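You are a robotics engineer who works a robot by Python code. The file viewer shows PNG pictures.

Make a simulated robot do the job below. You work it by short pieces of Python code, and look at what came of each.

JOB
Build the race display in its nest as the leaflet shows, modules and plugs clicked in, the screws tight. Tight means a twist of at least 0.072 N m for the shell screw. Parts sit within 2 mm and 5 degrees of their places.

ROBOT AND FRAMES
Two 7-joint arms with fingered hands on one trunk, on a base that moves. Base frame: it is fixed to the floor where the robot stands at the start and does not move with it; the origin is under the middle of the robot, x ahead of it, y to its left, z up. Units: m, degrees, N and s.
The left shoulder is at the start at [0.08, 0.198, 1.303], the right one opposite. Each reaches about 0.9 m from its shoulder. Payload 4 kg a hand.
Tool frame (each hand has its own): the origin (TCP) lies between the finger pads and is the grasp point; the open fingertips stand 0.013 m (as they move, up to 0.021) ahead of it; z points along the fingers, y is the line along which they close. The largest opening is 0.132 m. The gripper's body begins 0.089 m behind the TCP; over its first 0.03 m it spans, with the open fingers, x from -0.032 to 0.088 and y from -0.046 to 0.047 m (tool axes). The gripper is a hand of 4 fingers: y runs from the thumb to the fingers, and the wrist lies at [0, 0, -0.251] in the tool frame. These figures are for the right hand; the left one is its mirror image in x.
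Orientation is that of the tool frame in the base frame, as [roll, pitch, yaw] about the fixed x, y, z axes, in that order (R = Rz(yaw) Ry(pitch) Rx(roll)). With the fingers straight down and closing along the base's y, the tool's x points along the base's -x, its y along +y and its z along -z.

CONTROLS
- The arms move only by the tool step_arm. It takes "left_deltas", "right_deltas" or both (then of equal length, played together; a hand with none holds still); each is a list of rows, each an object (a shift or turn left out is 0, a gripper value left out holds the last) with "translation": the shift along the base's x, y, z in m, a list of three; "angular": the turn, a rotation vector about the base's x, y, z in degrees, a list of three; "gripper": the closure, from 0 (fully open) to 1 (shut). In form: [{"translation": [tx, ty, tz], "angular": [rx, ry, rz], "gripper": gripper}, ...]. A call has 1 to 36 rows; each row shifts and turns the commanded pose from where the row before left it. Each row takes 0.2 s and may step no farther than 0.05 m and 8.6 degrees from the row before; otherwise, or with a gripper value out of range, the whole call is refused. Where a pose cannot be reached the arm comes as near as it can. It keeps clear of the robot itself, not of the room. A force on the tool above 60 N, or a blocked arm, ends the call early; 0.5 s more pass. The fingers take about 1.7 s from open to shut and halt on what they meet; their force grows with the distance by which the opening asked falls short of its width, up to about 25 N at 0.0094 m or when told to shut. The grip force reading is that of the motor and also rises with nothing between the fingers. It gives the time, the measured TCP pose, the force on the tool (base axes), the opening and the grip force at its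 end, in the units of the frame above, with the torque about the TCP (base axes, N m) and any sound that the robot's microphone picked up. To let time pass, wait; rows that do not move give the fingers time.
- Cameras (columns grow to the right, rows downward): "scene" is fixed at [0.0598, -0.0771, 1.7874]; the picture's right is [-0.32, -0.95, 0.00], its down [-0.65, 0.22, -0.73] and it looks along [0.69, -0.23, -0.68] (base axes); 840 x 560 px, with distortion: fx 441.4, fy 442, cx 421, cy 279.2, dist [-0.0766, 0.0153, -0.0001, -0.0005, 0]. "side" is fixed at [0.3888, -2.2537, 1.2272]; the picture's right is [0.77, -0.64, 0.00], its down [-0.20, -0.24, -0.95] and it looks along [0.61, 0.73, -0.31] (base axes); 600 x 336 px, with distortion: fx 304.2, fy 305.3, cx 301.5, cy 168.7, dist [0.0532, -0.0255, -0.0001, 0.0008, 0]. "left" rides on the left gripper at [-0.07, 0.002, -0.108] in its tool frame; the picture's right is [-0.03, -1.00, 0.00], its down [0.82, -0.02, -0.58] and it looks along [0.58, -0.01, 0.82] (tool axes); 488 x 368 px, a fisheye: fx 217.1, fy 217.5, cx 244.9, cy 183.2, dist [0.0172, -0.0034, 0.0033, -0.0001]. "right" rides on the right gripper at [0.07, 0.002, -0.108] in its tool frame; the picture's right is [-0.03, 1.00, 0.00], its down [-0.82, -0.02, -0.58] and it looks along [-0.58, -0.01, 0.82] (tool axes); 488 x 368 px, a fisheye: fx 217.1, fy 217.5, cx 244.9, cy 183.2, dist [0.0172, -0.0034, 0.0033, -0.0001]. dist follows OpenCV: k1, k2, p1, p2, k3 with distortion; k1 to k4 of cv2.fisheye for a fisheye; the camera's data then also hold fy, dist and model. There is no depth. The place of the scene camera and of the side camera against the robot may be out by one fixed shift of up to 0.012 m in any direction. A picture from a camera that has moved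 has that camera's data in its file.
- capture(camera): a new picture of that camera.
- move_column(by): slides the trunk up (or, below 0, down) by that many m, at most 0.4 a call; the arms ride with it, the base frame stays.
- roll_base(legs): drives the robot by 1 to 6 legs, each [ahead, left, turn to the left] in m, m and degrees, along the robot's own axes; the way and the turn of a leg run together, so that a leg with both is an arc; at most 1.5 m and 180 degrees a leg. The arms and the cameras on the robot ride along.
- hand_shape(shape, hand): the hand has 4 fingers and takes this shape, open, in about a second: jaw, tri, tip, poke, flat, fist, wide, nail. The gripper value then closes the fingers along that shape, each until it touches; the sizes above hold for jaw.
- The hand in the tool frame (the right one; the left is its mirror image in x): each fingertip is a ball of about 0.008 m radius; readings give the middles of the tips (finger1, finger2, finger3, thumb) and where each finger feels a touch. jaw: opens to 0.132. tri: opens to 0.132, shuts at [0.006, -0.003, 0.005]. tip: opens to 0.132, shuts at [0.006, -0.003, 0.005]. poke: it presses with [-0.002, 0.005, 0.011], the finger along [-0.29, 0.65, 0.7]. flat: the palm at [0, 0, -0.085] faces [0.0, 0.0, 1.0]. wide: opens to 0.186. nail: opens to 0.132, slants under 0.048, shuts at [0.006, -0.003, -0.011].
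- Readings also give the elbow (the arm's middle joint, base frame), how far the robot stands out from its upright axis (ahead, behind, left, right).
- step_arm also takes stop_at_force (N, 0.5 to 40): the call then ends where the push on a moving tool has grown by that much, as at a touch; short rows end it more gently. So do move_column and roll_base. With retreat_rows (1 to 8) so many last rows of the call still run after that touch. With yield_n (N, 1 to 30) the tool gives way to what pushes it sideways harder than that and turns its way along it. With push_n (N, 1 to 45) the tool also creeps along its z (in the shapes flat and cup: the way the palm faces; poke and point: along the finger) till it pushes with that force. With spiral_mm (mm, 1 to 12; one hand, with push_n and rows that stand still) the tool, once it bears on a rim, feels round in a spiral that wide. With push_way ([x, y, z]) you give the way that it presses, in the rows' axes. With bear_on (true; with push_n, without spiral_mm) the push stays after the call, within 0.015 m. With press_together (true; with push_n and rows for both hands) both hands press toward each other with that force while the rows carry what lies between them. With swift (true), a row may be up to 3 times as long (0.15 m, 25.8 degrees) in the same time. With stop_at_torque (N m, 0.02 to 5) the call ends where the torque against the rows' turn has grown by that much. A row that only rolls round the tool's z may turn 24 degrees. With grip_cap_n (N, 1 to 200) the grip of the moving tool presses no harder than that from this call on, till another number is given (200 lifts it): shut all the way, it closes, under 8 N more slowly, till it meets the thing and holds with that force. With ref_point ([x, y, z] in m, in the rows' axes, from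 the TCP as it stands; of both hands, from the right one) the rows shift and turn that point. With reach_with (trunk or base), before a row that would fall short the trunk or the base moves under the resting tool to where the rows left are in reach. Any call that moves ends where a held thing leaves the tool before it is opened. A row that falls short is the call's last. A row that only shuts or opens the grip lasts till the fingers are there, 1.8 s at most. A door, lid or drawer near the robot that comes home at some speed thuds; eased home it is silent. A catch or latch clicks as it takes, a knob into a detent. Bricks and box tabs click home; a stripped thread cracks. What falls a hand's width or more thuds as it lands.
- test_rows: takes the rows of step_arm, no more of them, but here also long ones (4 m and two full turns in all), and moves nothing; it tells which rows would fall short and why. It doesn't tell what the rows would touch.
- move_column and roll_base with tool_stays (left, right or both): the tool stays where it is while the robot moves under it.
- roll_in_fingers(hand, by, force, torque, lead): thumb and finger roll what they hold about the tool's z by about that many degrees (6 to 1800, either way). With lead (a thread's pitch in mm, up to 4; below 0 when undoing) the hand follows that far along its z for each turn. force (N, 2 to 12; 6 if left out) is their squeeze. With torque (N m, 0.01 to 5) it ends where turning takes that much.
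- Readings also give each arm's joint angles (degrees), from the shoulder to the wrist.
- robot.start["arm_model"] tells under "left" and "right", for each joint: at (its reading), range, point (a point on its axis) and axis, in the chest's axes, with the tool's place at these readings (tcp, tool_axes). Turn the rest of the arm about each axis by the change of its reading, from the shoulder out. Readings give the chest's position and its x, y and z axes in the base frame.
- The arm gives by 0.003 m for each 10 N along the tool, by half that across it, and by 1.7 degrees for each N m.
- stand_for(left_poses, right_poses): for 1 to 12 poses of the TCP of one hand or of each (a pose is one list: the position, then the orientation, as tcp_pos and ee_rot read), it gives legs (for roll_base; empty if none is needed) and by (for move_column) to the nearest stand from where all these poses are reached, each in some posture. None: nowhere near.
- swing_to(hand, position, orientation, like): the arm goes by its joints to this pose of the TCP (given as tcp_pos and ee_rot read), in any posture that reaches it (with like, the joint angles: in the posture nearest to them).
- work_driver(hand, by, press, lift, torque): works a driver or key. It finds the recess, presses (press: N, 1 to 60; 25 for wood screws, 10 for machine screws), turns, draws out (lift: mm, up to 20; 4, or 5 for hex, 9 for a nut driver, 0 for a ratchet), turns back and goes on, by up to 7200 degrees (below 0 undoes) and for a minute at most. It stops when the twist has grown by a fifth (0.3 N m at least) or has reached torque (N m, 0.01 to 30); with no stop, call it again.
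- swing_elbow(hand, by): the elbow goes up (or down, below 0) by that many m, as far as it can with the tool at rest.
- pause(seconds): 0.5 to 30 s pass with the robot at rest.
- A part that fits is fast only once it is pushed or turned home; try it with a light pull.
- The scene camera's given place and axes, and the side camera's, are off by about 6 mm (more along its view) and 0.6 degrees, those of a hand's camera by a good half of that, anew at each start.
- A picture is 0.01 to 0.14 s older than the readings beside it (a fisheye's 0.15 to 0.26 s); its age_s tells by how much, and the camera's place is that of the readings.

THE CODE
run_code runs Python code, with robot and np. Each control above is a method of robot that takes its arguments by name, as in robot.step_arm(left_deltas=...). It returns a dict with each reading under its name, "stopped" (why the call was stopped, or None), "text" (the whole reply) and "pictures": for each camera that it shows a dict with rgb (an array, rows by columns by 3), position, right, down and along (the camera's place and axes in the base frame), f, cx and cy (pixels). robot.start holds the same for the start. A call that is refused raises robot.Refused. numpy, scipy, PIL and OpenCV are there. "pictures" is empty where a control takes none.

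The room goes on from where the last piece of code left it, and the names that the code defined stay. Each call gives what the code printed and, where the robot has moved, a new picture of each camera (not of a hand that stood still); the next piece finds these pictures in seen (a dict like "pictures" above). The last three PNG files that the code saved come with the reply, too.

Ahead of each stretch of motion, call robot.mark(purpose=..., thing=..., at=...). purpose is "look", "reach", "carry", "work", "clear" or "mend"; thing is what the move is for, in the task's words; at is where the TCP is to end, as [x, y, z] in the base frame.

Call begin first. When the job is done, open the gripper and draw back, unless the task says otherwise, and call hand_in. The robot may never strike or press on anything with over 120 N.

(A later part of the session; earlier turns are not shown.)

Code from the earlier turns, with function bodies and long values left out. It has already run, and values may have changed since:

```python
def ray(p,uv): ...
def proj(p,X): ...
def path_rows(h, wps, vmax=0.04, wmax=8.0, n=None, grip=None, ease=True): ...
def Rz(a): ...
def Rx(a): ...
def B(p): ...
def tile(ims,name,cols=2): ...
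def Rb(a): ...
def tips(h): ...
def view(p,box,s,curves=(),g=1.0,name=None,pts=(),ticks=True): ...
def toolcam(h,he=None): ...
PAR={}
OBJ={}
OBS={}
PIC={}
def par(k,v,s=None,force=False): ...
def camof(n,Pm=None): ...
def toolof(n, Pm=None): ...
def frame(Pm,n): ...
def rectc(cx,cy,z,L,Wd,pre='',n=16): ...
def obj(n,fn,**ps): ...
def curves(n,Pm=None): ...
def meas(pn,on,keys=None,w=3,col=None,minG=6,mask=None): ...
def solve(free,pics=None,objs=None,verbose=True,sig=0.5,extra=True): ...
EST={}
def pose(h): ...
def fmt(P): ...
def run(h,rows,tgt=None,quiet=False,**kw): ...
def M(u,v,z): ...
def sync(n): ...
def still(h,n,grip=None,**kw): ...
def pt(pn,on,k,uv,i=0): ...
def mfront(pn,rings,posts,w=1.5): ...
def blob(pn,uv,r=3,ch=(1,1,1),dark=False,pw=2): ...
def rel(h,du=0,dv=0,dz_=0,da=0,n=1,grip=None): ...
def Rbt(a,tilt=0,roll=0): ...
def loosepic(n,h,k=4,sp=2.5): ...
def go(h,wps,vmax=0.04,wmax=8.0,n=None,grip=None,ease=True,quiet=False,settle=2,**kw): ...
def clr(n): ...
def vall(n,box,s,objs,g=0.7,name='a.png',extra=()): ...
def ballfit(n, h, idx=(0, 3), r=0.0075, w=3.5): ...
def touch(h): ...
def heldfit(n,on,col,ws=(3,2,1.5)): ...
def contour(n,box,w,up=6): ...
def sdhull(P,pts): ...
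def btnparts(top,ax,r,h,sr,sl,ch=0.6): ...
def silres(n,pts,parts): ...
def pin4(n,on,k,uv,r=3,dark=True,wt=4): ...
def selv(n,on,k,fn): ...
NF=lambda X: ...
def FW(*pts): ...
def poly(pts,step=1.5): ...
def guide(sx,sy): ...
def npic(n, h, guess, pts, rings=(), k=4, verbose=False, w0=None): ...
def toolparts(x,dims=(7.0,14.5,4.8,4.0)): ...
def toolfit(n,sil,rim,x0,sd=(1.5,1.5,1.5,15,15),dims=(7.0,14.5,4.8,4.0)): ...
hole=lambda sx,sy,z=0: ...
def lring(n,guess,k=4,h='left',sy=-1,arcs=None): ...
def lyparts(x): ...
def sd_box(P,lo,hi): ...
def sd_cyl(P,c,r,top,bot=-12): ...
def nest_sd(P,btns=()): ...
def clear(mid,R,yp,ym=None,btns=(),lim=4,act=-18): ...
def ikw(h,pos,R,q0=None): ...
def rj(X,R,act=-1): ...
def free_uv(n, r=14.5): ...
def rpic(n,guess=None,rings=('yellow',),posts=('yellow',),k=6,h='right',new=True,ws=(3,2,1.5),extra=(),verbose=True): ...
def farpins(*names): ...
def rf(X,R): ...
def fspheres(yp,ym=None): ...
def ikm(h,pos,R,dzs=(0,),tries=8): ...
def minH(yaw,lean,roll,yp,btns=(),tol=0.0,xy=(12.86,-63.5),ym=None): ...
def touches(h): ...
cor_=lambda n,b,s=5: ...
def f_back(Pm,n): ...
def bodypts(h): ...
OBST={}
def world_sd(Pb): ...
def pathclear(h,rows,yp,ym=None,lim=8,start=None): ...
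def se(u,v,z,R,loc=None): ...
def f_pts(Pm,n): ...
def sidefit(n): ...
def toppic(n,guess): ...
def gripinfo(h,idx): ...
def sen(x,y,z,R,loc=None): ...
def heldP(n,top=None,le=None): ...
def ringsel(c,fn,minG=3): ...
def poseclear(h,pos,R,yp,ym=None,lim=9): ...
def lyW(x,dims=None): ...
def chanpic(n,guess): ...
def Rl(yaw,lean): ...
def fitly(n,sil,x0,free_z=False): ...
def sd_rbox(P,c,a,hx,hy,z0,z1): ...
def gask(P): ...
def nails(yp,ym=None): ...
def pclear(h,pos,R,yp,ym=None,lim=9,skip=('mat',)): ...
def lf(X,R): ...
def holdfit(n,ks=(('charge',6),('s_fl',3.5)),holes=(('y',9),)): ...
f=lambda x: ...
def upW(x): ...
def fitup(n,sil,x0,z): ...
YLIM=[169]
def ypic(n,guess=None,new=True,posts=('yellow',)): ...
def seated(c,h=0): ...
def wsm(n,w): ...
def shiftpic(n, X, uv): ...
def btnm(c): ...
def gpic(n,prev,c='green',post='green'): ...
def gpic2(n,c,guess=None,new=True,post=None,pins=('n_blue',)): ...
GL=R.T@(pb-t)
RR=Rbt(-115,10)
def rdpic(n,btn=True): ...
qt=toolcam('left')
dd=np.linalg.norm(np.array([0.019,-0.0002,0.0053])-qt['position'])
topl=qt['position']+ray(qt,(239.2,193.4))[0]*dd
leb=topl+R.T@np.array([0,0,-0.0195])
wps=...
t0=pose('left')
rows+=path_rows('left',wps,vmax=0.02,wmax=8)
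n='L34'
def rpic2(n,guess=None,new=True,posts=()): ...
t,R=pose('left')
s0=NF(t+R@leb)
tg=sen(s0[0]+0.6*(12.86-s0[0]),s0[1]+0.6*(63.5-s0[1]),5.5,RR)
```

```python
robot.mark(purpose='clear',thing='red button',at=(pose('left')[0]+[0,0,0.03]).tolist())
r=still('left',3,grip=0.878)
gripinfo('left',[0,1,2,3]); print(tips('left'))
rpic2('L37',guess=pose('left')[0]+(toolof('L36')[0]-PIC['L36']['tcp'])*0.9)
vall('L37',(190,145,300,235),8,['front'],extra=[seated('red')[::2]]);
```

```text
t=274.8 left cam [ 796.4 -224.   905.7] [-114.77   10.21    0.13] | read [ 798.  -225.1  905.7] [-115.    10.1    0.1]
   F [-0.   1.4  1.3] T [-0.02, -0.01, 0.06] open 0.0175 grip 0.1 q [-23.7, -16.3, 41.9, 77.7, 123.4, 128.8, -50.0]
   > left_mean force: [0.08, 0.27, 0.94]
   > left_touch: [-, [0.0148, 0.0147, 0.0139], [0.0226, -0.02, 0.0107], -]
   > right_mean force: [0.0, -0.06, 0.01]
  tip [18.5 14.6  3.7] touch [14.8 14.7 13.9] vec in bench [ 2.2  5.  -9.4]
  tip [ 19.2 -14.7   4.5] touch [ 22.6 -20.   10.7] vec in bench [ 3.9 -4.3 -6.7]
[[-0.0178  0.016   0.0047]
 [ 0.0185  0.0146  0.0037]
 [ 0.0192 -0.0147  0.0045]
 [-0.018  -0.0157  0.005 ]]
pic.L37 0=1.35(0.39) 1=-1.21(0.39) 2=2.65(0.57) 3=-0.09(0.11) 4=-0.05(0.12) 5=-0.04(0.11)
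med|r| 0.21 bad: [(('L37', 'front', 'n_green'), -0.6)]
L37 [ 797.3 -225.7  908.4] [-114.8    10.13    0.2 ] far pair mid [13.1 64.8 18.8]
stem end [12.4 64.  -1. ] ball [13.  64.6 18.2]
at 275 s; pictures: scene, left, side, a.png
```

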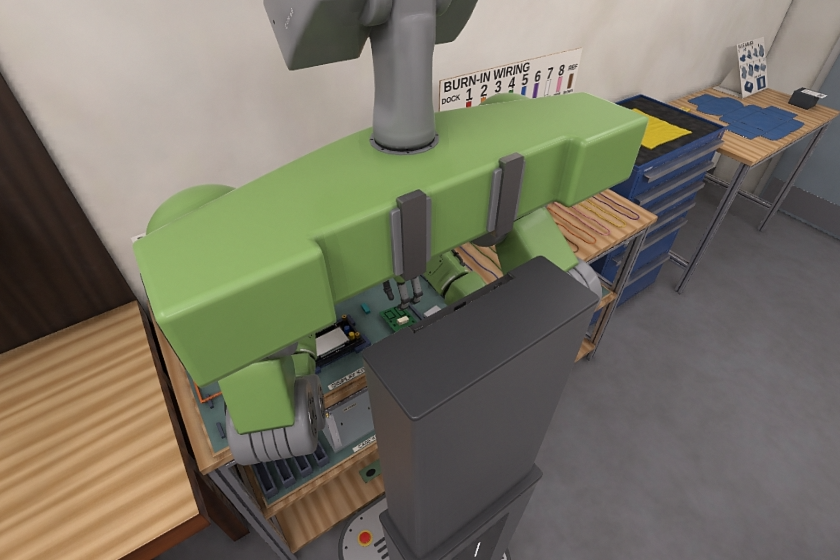

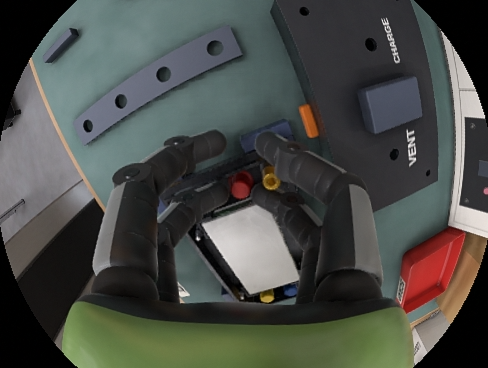

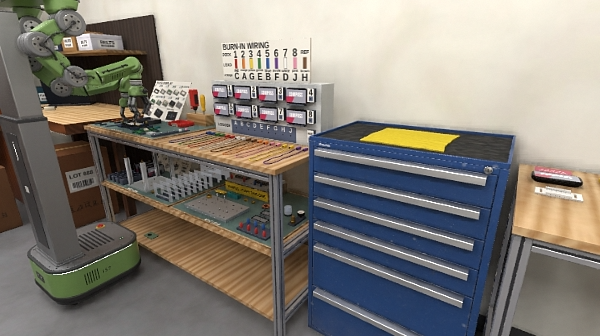

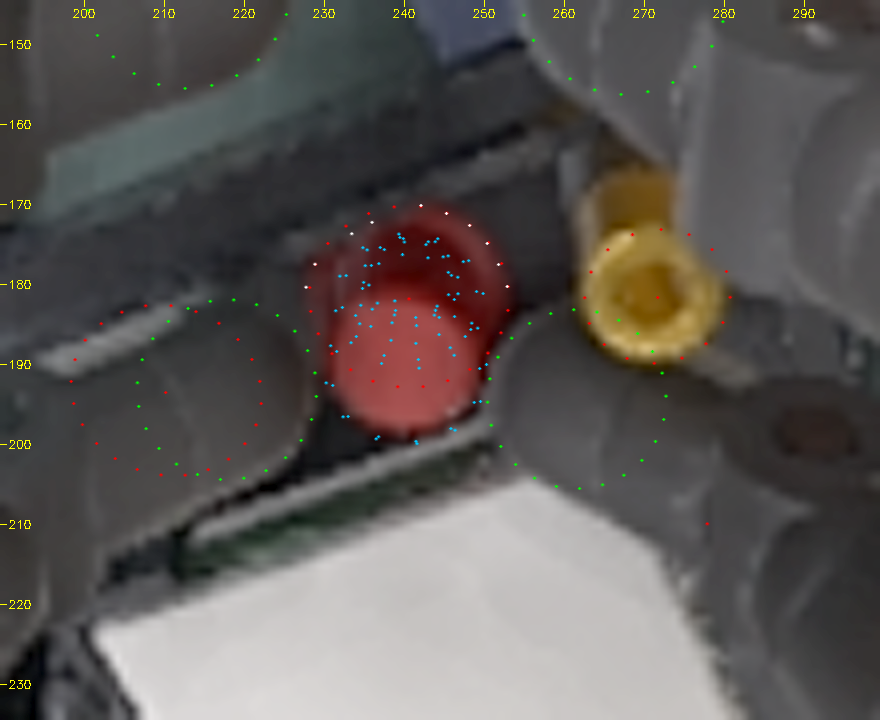

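```python
rows=rel('left',0,0,2.5)+rel('left',0,0,5)+rel('left',0,-0.5,10)+rel('left',0,0,14)
t0=pose('left'); EST['left']=(t0[0]+M(0,-0.5,31.5),t0[1])
wps=[(M(795,-200,965),Rbt(-108,7)),(M(790,-115,975),Rbt(-90,0))]
rows+=path_rows('left',wps,vmax=0.03,wmax=8,grip=0.0); EST['left']=t0
print(pathclear('left',rows,16,16,lim=10))
robot.mark(purpose='clear',thing='red button',at=wps[-1][0].tolist())
r=run('left',rows+rel('left',n=2),wps[-1],grip_cap_n=200)
n='L38'; clr(n); loosepic(n,'left',6,2.0)
for i,x in enumerate((0.6,-1.5,2.0)): PAR[f'pic.{n}.{i}']=x
vall(n,(170,190,320,305),6,['front','ws'],extra=[np.vstack([seated(c)[::3] for c in ('red','green','blue','yellow')])]);
view(PIC['R99'],(160,0,320,160),6,[],g=0.8,name='b.png');
```

```text
{'post': (1.2, 1, 0), 'pin': (4.6, 0, 0), 'guide': (1.2, 0, 0), 'stack': (4.0, 0, 0), 'lip': (1.4, 0, 0), 'green': (0.2, 0, 0)}
t=277.5 left cam [ 789.5 -114.7  972.7] [-90.17  -0.13   0.03] | read [ 789.6 -113.5  972.4] [-90.1  -0.2  -0. ] | aim [ 790. -115.  975.] [-90.   0.  -0.]
   F [-0.8 -0.3  0.7] T [0.03, 0.0, -0.03] open 0.1322 grip 0.0 q [0.9, -24.5, 56.4, 81.0, 119.7, 148.5, -61.8]
   > left_mean force: [-0.33, 0.42, -0.17]
   > right_mean force: [-0.26, -0.05, -0.06]
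at 277 s; pictures: scene, left, side, a.png, b.png
```

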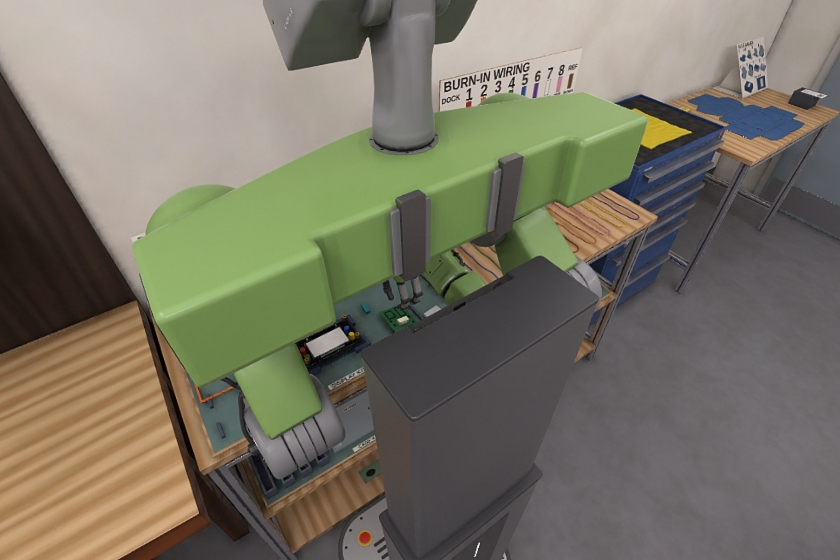

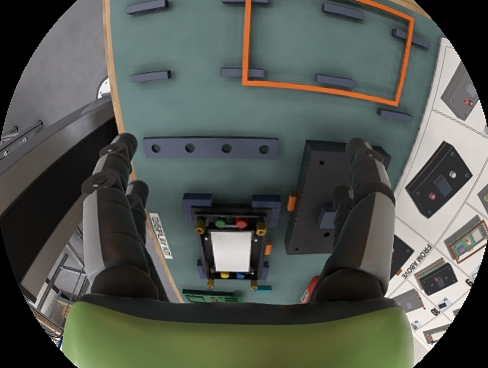

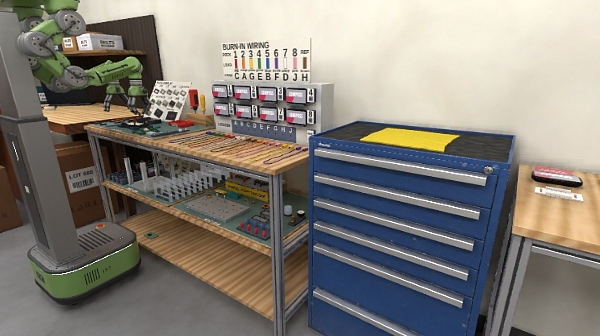

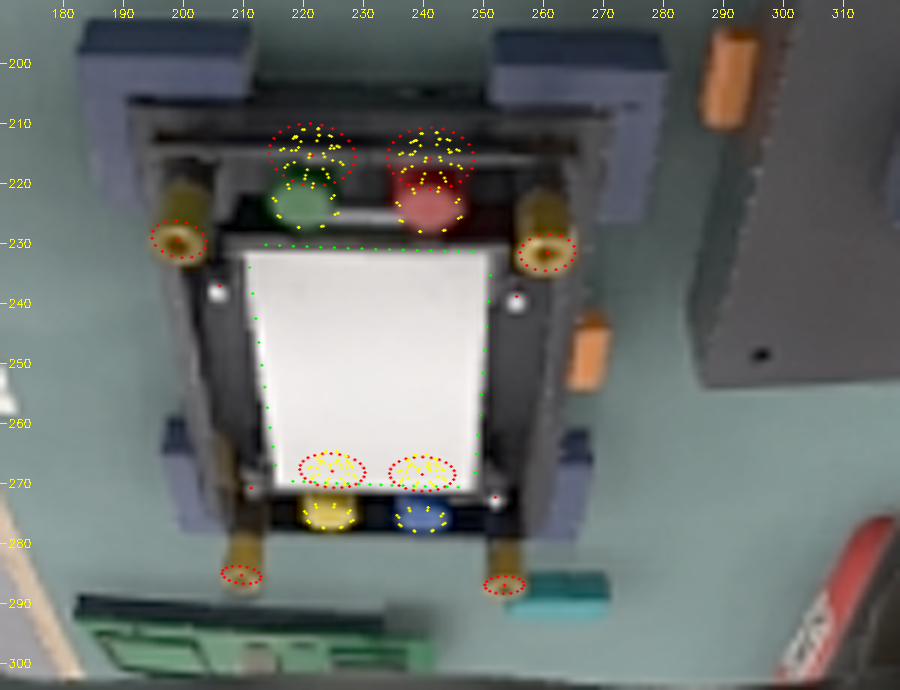

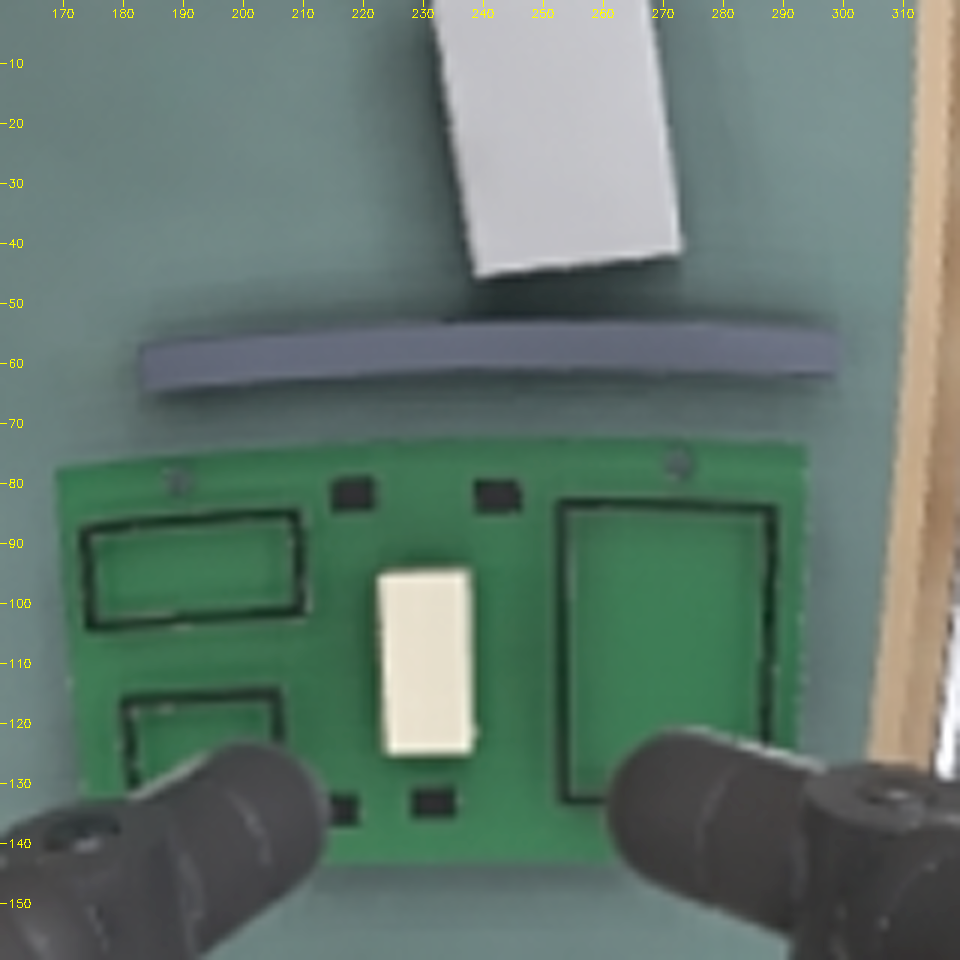

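```python
print(list(OBJ))
tile([view(PIC['R46'],(0,0,488,300),2,[],g=0.8),view(PIC['R98'],(100,0,310,90),4,[],g=0.8),view(PIC['R93'],(100,0,310,90),4,[],g=0.8),view(PIC['L38'],(175,280,255,305),10,[],g=0.8)],'a.png',2)
```

```text
['glass', 'lcd', 'pink', 'white', 'front', 'hg', 'pg', 'hl', 'pl', 'dif', 'hd', 'byellow', 'bblue', 'bgreen', 'bred', 'bh', 'hb', 'back', 'hold', 'sb', 'ws']
at 277 s; pictures: a.png
```

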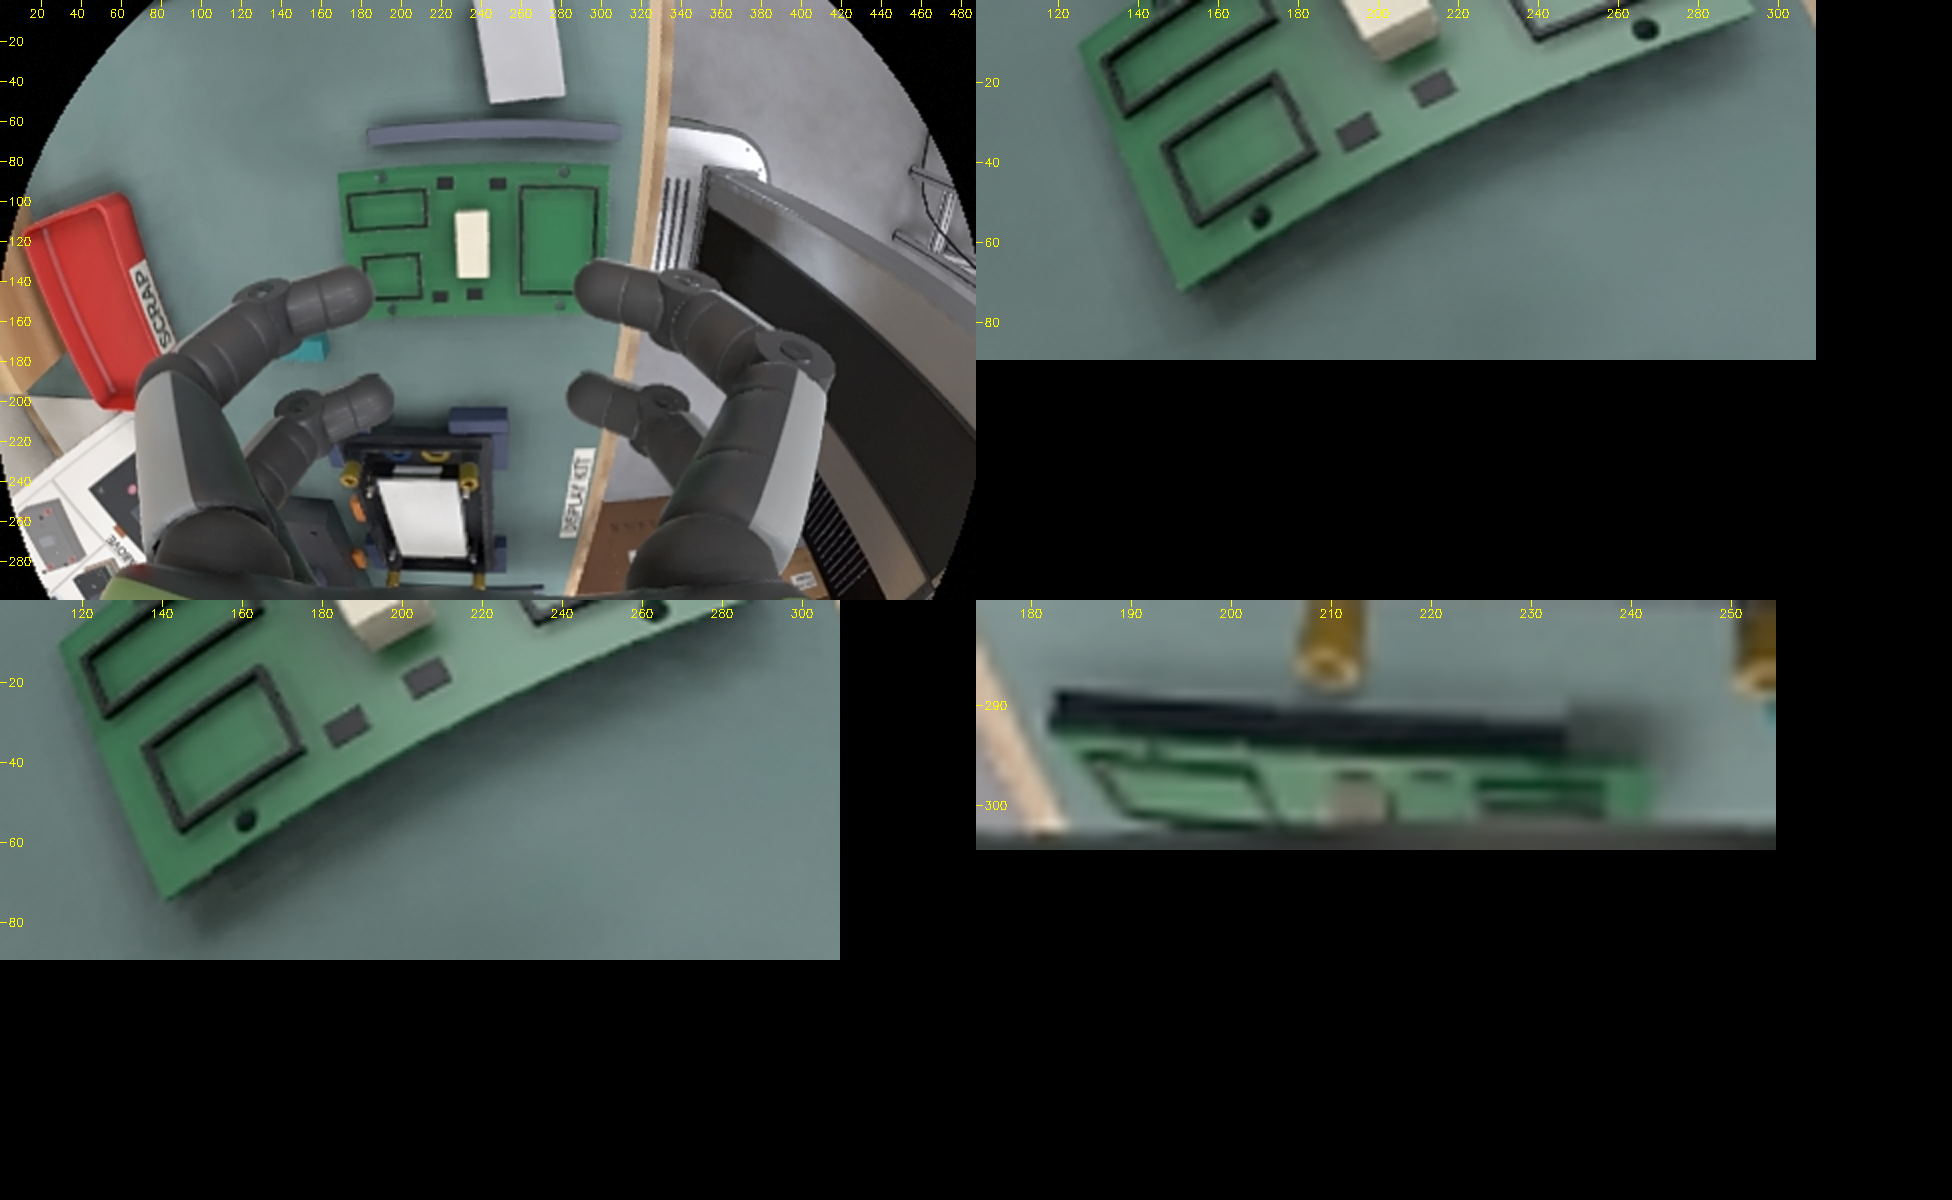

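```python
n='R99'; free_uv(n)
for i,x in enumerate((0.5,-1.0,1.0)): PAR[f'pic.{n}.{i}']=x
tile([vall('R99',(160,180,280,300),7,['front','ws']),vall('R46',(160,180,280,300),7,['front','ws'])],'a.png',2)
print([k for k in OBS if k[0]=='R46'])
```

```text
[]
at 277 s; pictures: a.png
```

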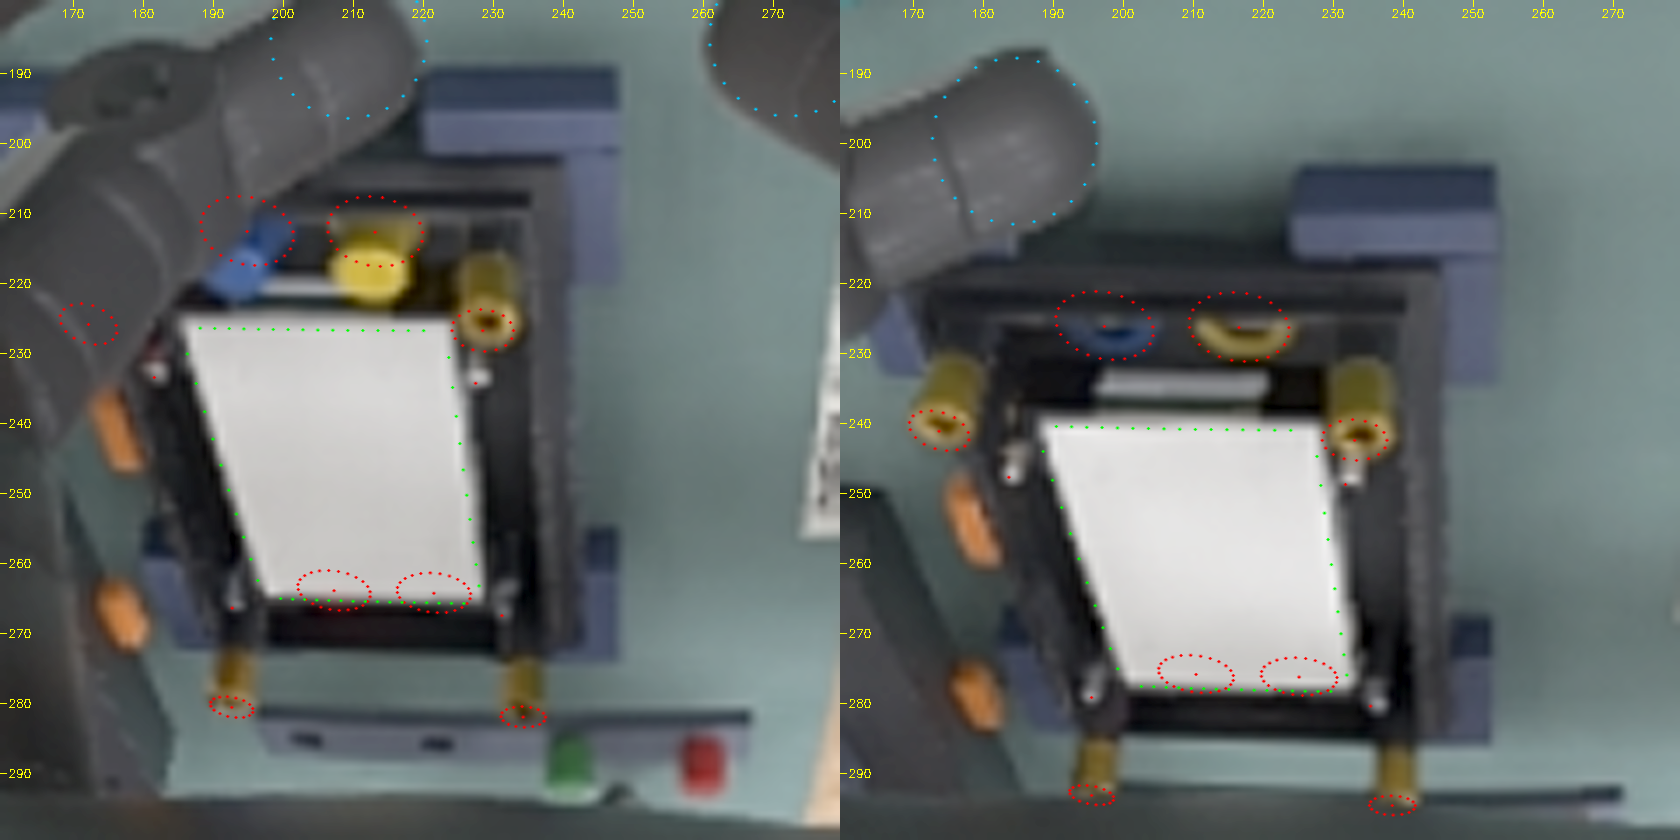

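```python
rpic('R99',new=False,rings=(),posts=('yellow',),extra=[wsm,farpins('n_blue','n_yellow')])
free_uv('R46'); 
for w in (3,2,1.5):
    mfront('R46',[],('yellow','blue'),w); wsm('R46',w); farpins('n_blue','n_yellow')('R46',w); solve(['pic.R46'],['R46'],None,w==1.5,extra=False)
PCBG={}
def f_pcb(Pm,n):
    g=lambda k:Pm['pg_.'+k]
    C=rectc(0,0,0,g('W'),g('L'),'o')
    for sx in (1,-1):
        for sy in (1,-1): C[f'h{sx}{sy}']=np.array([[sx*g('hx'),sy*g('hy'),0.0]])
    C.update(rectc(g('cx'),g('cy'),g('ch'),g('cW'),g('cL'),'c',n=8))
    for k in 'stp': C.update(rectc(g(k+'x'),g(k+'y'),g('sh'),g(k+'W'),g(k+'L'),k,n=8))
    for i in range(4): C[f'k{i}']=np.array([[g(f'k{i}x'),g(f'k{i}y'),g('kh')]])
    return C
for k,v in dict(W=(74,5),L=(128,5),hx=(32.3,0.4),hy=(42.1,0.4),cx=(0,5),cy=(-3,5),ch=(12,5),cW=(31,5),cL=(14,5),sh=(3,2),kh=(1.5,0.7),
                sx=(0,5),sy=(40,8),sW=(53,8),sL=(38,8),tx=(-17,8),ty=(-40,8),tW=(19,8),tL=(38,8),px=(16,8),py=(-40,8),pW=(24,8),pL=(28,8),
                k0x=(-27,8),k0y=(-13,8),k1x=(-27,8),k1y=(10,8),k2x=(27,8),k2y=(-14,8),k3x=(26,8),k3y=(3,8)).items(): par('pg_.'+k,v[0],v[1],True)
obj('pcb',f_pcb,u=722,v=-503,z=(879,5),a=90,rx=(0,1),ry=(-10,5))
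for n,P_ in (('R99',{'h-1-1':(189.3,79.6),'h-11':(272.7,76.7),'k0':(218.3,81.8),'k1':(242.5,82.2),'k3':(231.7,133.2)}),
             ('R46',{'h-1-1':(190.3,88.3),'h-11':(281.7,85.5),'h1-1':(196,154),'h11':(279.7,152.3),'k0':(222.3,91),'k1':(248.5,91.3),'k2':(219.7,147.8),'k3':(237,146.3)}),
             ('R98',{'h1-1':(170.8,53.7),'h11':(266.7,6.7),'k2':(195,32.5),'k3':(213.8,21.5)}),
             ('R93',{'h1-1':(161,54.5),'k2':(186.2,31),'k3':(206.3,19)})):
    for k,uv in P_.items():
        c=blob(n,uv,5.5 if k[0]=='k' else 3.5,ch=(0,1,0) if k[0]=='k' or n in ('R98','R93') else (-0.5,1,-0.5),dark=True,pw=1); pt(n,'pcb',k,c if np.linalg.norm(c-uv)<1 else uv); print(n,k,np.round(c-uv,1),end='; ')
PP=['R99','R46','R98','R93']
solve(['pcb','pg_'],PP,['pcb'],True,extra=False)
tile([vall('R99',(160,60,310,160),6,['pcb']),vall('R46',(160,65,310,165),6,['pcb']),vall('R98',(120,0,300,90),5,['pcb']),vall('R93',(110,0,290,90),5,['pcb'])],'a.png',2)
```

```text
pic.R99 0=0.56(0.66) 1=2.96(1.13) 2=-0.16(1.12) 3=-0.01(0.11) 4=-0.02(0.12) 5=-0.00(0.11)
med|r| 0.29 bad: [(('R99', 'front', 'n_yellow'), 1.8)]
R99 [ 721.6 -500.3  984.6] [-89.86   0.16  -0.13] far pair mid [ -53.4 -177.1   98.1]
pic.R46 0=0.62(0.50) 1=1.75(0.83) 2=0.12(0.75) 3=-0.01(0.09) 4=-0.01(0.10) 5=-0.01(0.09)
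med|r| 0.29 bad: []
R99 h-1-1 [0. 0.]; R99 h-11 [-0.1  0.2]; R99 k0 [0.1 0.3]; R99 k1 [-0.   0.1]; R99 k3 [ 0.1 -0.1]; R46 h-1-1 [0.2 0.2]; R46 h-11 [-0.6  0.1]; R46 h1-1 [-0.2 -0.3]; R46 h11 [-0.3 -0. ]; R46 k0 [-0.2  0.1]; R46 k1 [-0.   0.2]; R46 k2 [-0.1  0.1]; R46 k3 [-0.2  0.1]; R98 h1-1 [-0.   0.1]; R98 h11 [0.3 0.3]; R98 k2 [-0.2  0.4]; R98 k3 [-0.1  0.2]; R93 h1-1 [0.1 0.3]; R93 k2 [-0.2  0.7]; R93 k3 [-0.3  0.4]; pg_ W=74.00(5.00) L=128.00(5.00) hx=32.26(0.26) hy=41.95(0.29) cx=-0.00(5.00) cy=-3.00(5.00) ch=12.00(5.00) cW=31.00(5.00) cL=14.00(5.00) sh=3.00(2.00) kh=1.37(0.62) sx=0.00(5.00) sy=40.00(8.00) sW=53.00(8.00) sL=38.00(8.00) tx=-17.00(8.00) ty=-40.00(8.00) tW=19.00(8.00) tL=38.00(8.00) px=16.00(8.00) py=-40.00(8.00) pW=24.00(8.00) pL=28.00(8.00) k0x=-27.71(0.74) k0y=-12.18(0.70) k1x=-26.59(0.73) k1y=11.79(0.76) k2x=26.89(0.62) k2y=-16.84(0.61) k3x=25.87(0.56) k3y=-0.11(0.58)
pcb u=731.10(0.35) v=-506.00(0.38) z=878.38(1.23) a=89.54(0.35) rx=0.09(0.86) ry=-9.76(2.09)
med|r| 0.17 bad: []
at 277 s; pictures: a.png
```

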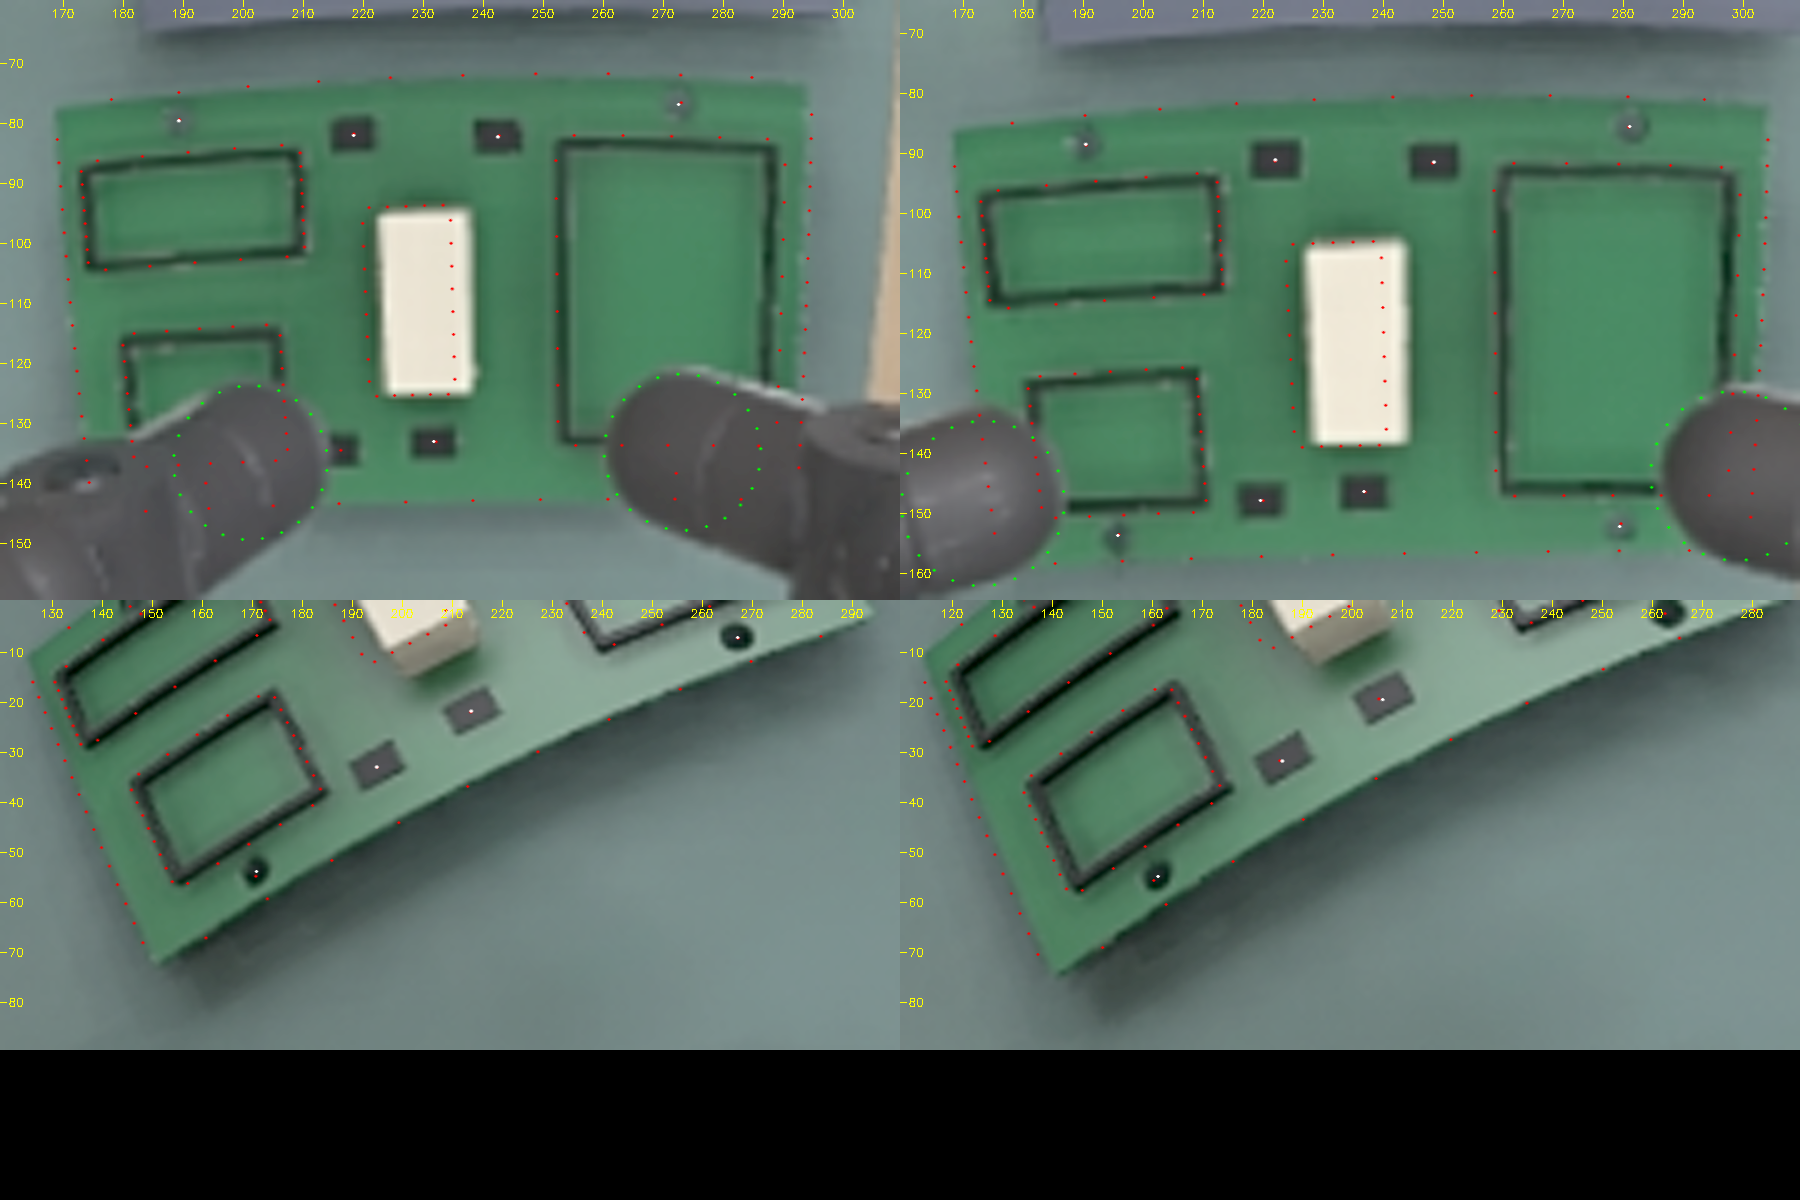

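```python
PAR['pg_.cy']=0
SIDES=['+x','+y','-x','-y']
def pcbmeas(n,w,conn=True,socks='stp',outline=True,mask=None):
    lim=lambda uv:(uv[:,1]<284)&(True if mask is None else mask(uv))
    if outline: meas(n,'pcb',['o'+s for s in SIDES],w,[0.6,-0.7,0.6],4,mask=lim)
    if conn: meas(n,'pcb',['c'+s for s in SIDES],w,[-.7,-.3,-.6],15,mask=lim)
    for k in socks: meas(n,'pcb',[k+s for s in SIDES],min(w,1.5),[-0.3,1,-0.3],5,mask=lim)
for n in PP: free_uv(n)
for w in (2.5,1.5,1.2):
    for n in PP: pcbmeas(n,w)
    solve(['pcb','pg_']+['pic.'+n for n in PP],PP,None,w==1.2,extra=False)
tile([vall('R99',(160,60,310,160),6,['pcb']),vall('R46',(160,65,310,165),6,['pcb']),vall('R98',(120,0,300,90),5,['pcb']),vall('R93',(110,0,290,90),5,['pcb'])],'a.png',2)
```

```text
pic.R46 0=0.35(0.42) 1=1.77(0.63) 2=-0.20(0.56) 3=0.02(0.08) 4=0.00(0.09) 5=-0.06(0.07)
pic.R93 0=0.79(0.36) 1=-1.63(0.39) 2=0.97(0.44) 3=-0.03(0.10) 4=-0.02(0.11) 5=0.07(0.08)
pic.R98 0=1.29(0.39) 1=0.86(0.41) 2=-0.25(0.43) 3=-0.00(0.10) 4=-0.02(0.11) 5=0.02(0.07)
pic.R99 0=0.04(0.51) 1=2.57(0.64) 2=0.29(0.66) 3=-0.03(0.10) 4=0.00(0.11) 5=-0.09(0.08)
pg_ W=74.39(0.43) L=127.77(0.67) hx=32.38(0.28) hy=42.00(0.27) cx=-0.24(0.27) cy=0.53(0.30) ch=13.38(0.62) cW=29.76(0.39) cL=14.21(0.29) sh=2.87(0.53) kh=1.65(0.55) sx=-0.20(0.28) sy=40.16(0.29) sW=53.31(0.49) sL=37.51(0.42) tx=-16.98(0.26) ty=-39.73(0.30) tW=19.60(0.37) tL=39.14(0.34) px=15.61(0.26) py=-39.54(0.30) pW=23.92(0.33) pL=29.33(0.27) k0x=-28.10(0.60) k0y=-11.87(0.62) k1x=-27.07(0.60) k1y=12.13(0.59) k2x=26.48(0.53) k2y=-16.85(0.47) k3x=25.38(0.47) k3y=0.08(0.43)
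pcb u=731.17(0.28) v=-505.49(0.37) z=877.83(0.78) a=89.23(0.17) rx=-0.03(0.44) ry=-9.69(0.59)
med|r| 0.16 bad: [(('R99', 'front', 'n_yellow'), 1.7), (('R98', 'pcb', 'h1-1'), 0.7), (('R98', 'pcb', 'h11'), 0.8), (('R98', 'pcb', 'o-x'), -0.6)]
at 277 s; pictures: a.png
```

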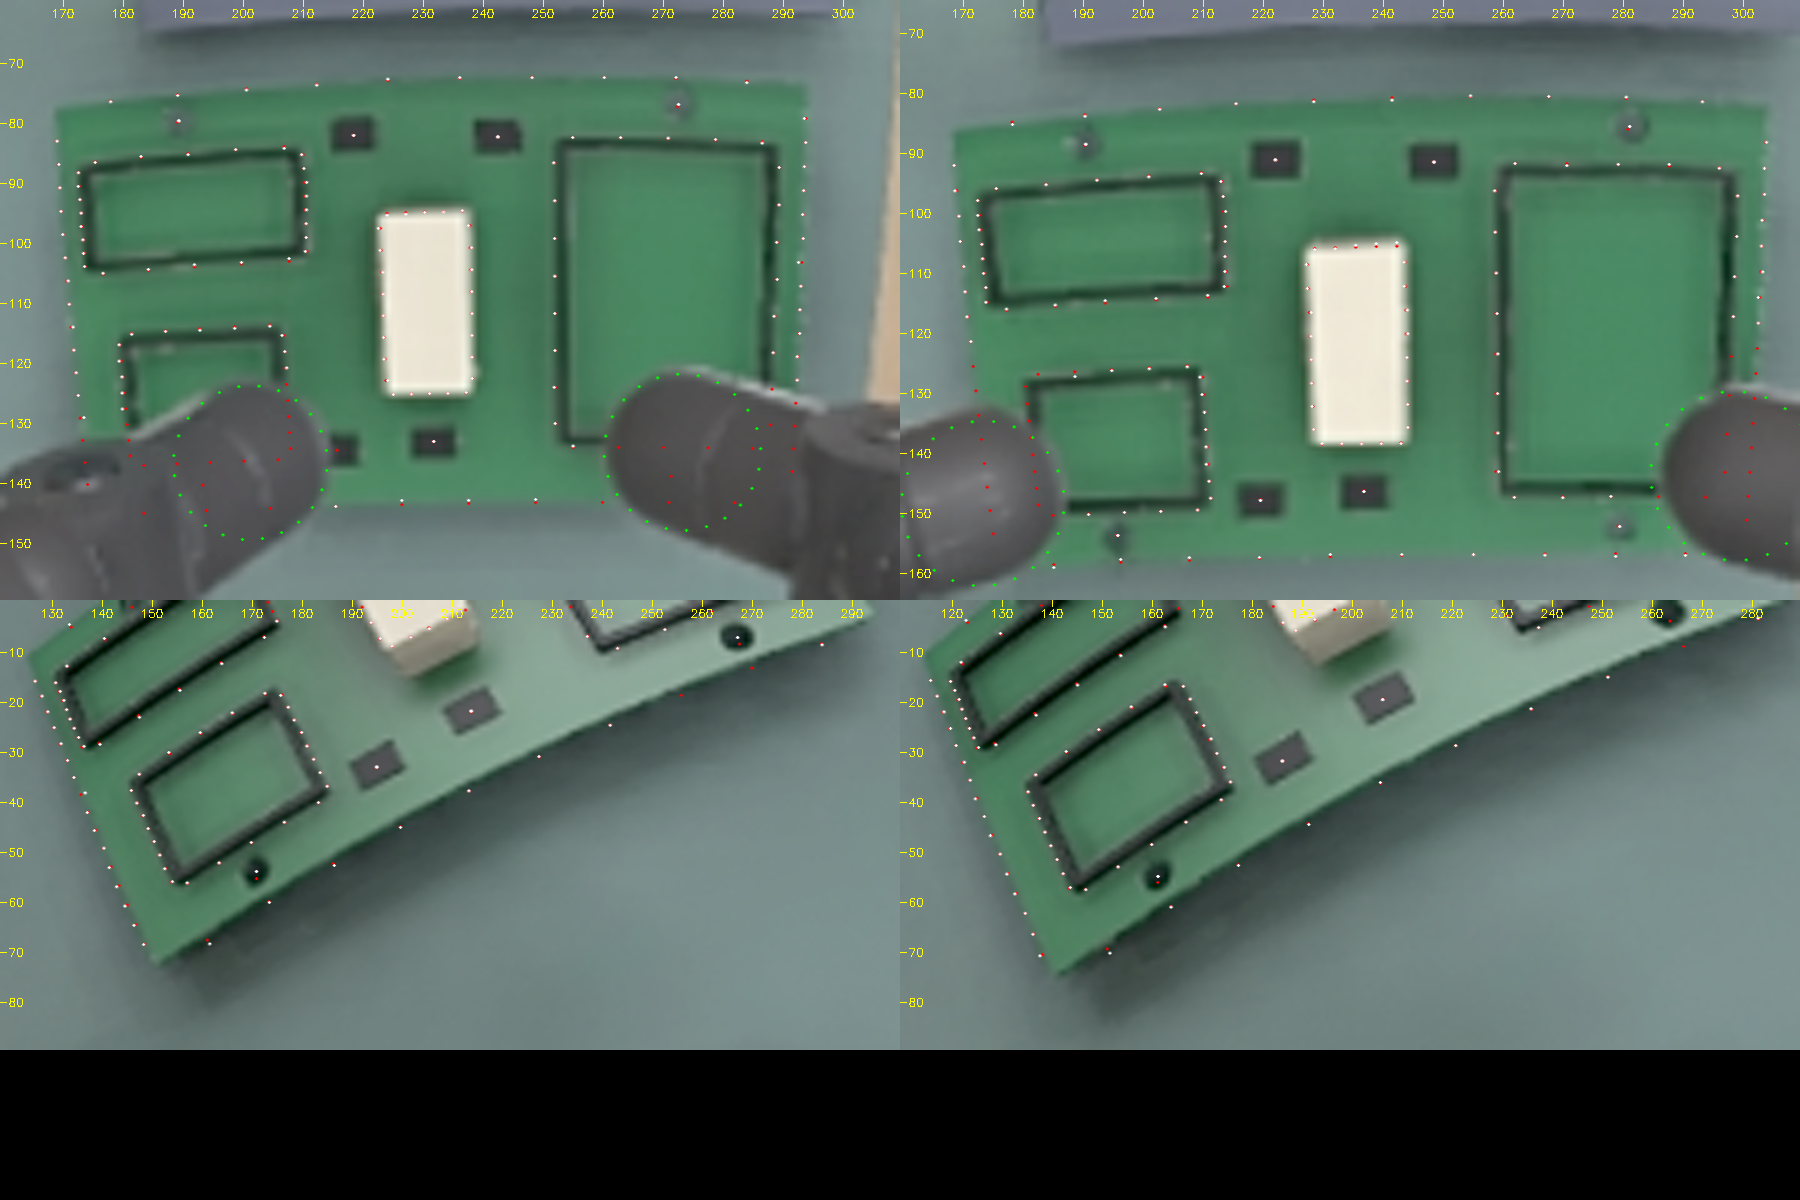

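```python
PAR['pg_.cx']=0; PAR['pg_.cy']=0.3
ZB=0.0040   # effective tool z of the fingertip middles
def pcbgrip(h):
    o_,Ro=frame(PAR,'pcb'); R_=Ro@Rz(180)@Rx(180); return (o_+Ro@np.array([0,0.0003,h*1e-3])-R_@np.array([0,0,ZB]),R_)
print(fmt(pcbgrip(10.3))); ikm('right',*pcbgrip(10.3)); ikm('right',*pcbgrip(30))
ikm('right',FW((0,0,31))[0],Rb(180))
sync('R99')
wps=[pcbgrip(45),pcbgrip(26)]
rows=path_rows('right',wps,vmax=0.02); print(robot.test_rows(right_deltas=rows)['text'])
```

```text
[ 730.8 -507.9  891.9] [-90.77   9.69   0.03]
   dz 0 [7, -22, 25, 101, 140, 134, -54] err 0.0 margin 24.0 j 5
   dz 0 [8, -30, 41, 94, 140, 135, -55] err 0.0 margin 24.5 j 5
   dz 0 [-32, -13, 48, 67, 135, 128, 77] err 0.0 margin 29.4 j 5
every row is in reach
right fingertips at the last pose, as now bent (base frame): [[0.827, -0.312, 0.899], [0.817, -0.277, 0.904], [0.858, -0.266, 0.904], [0.867, -0.301, 0.899]]
at 277 s; pictures: scene, side
```

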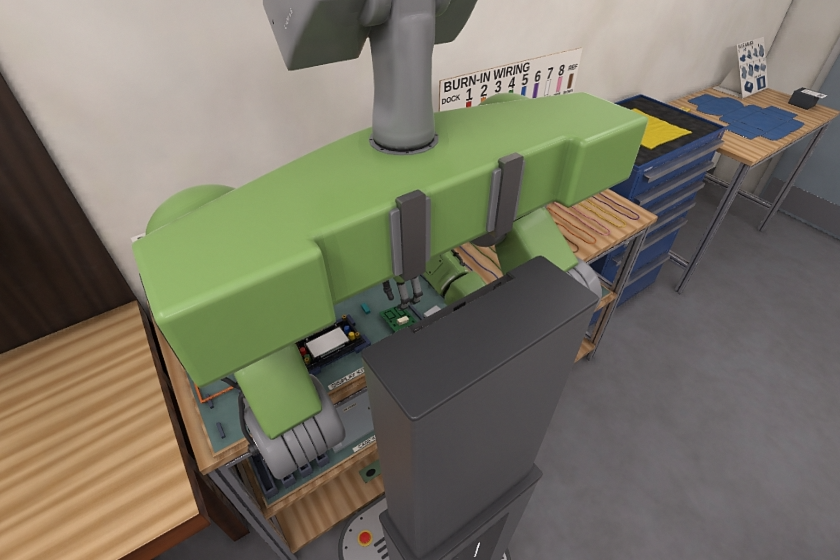

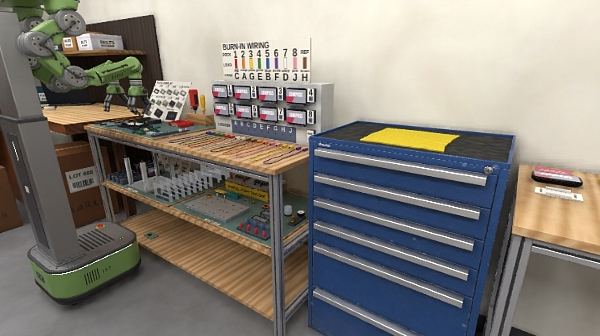

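```python
robot.mark(purpose='reach',thing='PCB',at=pcbgrip(10.3)[0].tolist())
r=go('right',[pcbgrip(45),pcbgrip(24)],vmax=0.018,grip=0.845)
def pcbpts(n,keys,r=None):
    q=camof(n); C=curves('pcb')
    for k in keys:
        uv=proj(q,C[k])[0]; sc=217/np.linalg.norm(C[k][0]-q['position'])*1e-3
        pt(n,'pcb',k,blob(n,uv,sc*(5.2 if k[0]=='k' else 3.4),ch=(0,1,0) if k[0]=='k' else (-0.5,1,-0.5),dark=True,pw=1))
n='R100'; clr(n); loosepic(n,'right',6,2.0); free_uv(n)
for w in (5,3,1.5):
    pcbmeas(n,w,socks='stp' if w<4 else ''); solve(['pic.'+n],[n],None,w==1.5,extra=False)
sync(n); t,R=toolof(n); o_,Ro=frame(PAR,'pcb'); print('ball mid in pcb',np.round((t+R@[0,0,ZB]-o_)@Ro*1000,1))
vall(n,(110,60,380,260),4,['pcb']);
```

```text
t=279.5 right cam [ 731.5 -511.6  907.3] [-90.79   9.58   0.04] | read [ 731.2 -509.7  907. ] [-90.8   9.6  -0. ] | aim [ 730.8 -510.2  905.4] [-90.77   9.69   0.03]
   F [-0.1  0.1 -0.1] T [0.0, 0.01, 0.01] open 0.0208 grip 0.1 q [7.9, -43.9, 65.5, 76.2, 147.3, 122.6, -47.9]
   > left_mean force: [-0.16, 0.08, -0.27]
   > right_mean force: [0.13, -0.04, -0.52]
pic.R100 0=-1.88(0.33) 1=1.23(0.31) 2=-0.14(0.31) 3=-0.01(0.12) 4=0.02(0.11) 5=-0.01(0.10)
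med|r| 0.18 bad: []
ball mid in pcb [ 0.6  1.1 25.6]
at 280 s; pictures: scene, right, side, a.png
```

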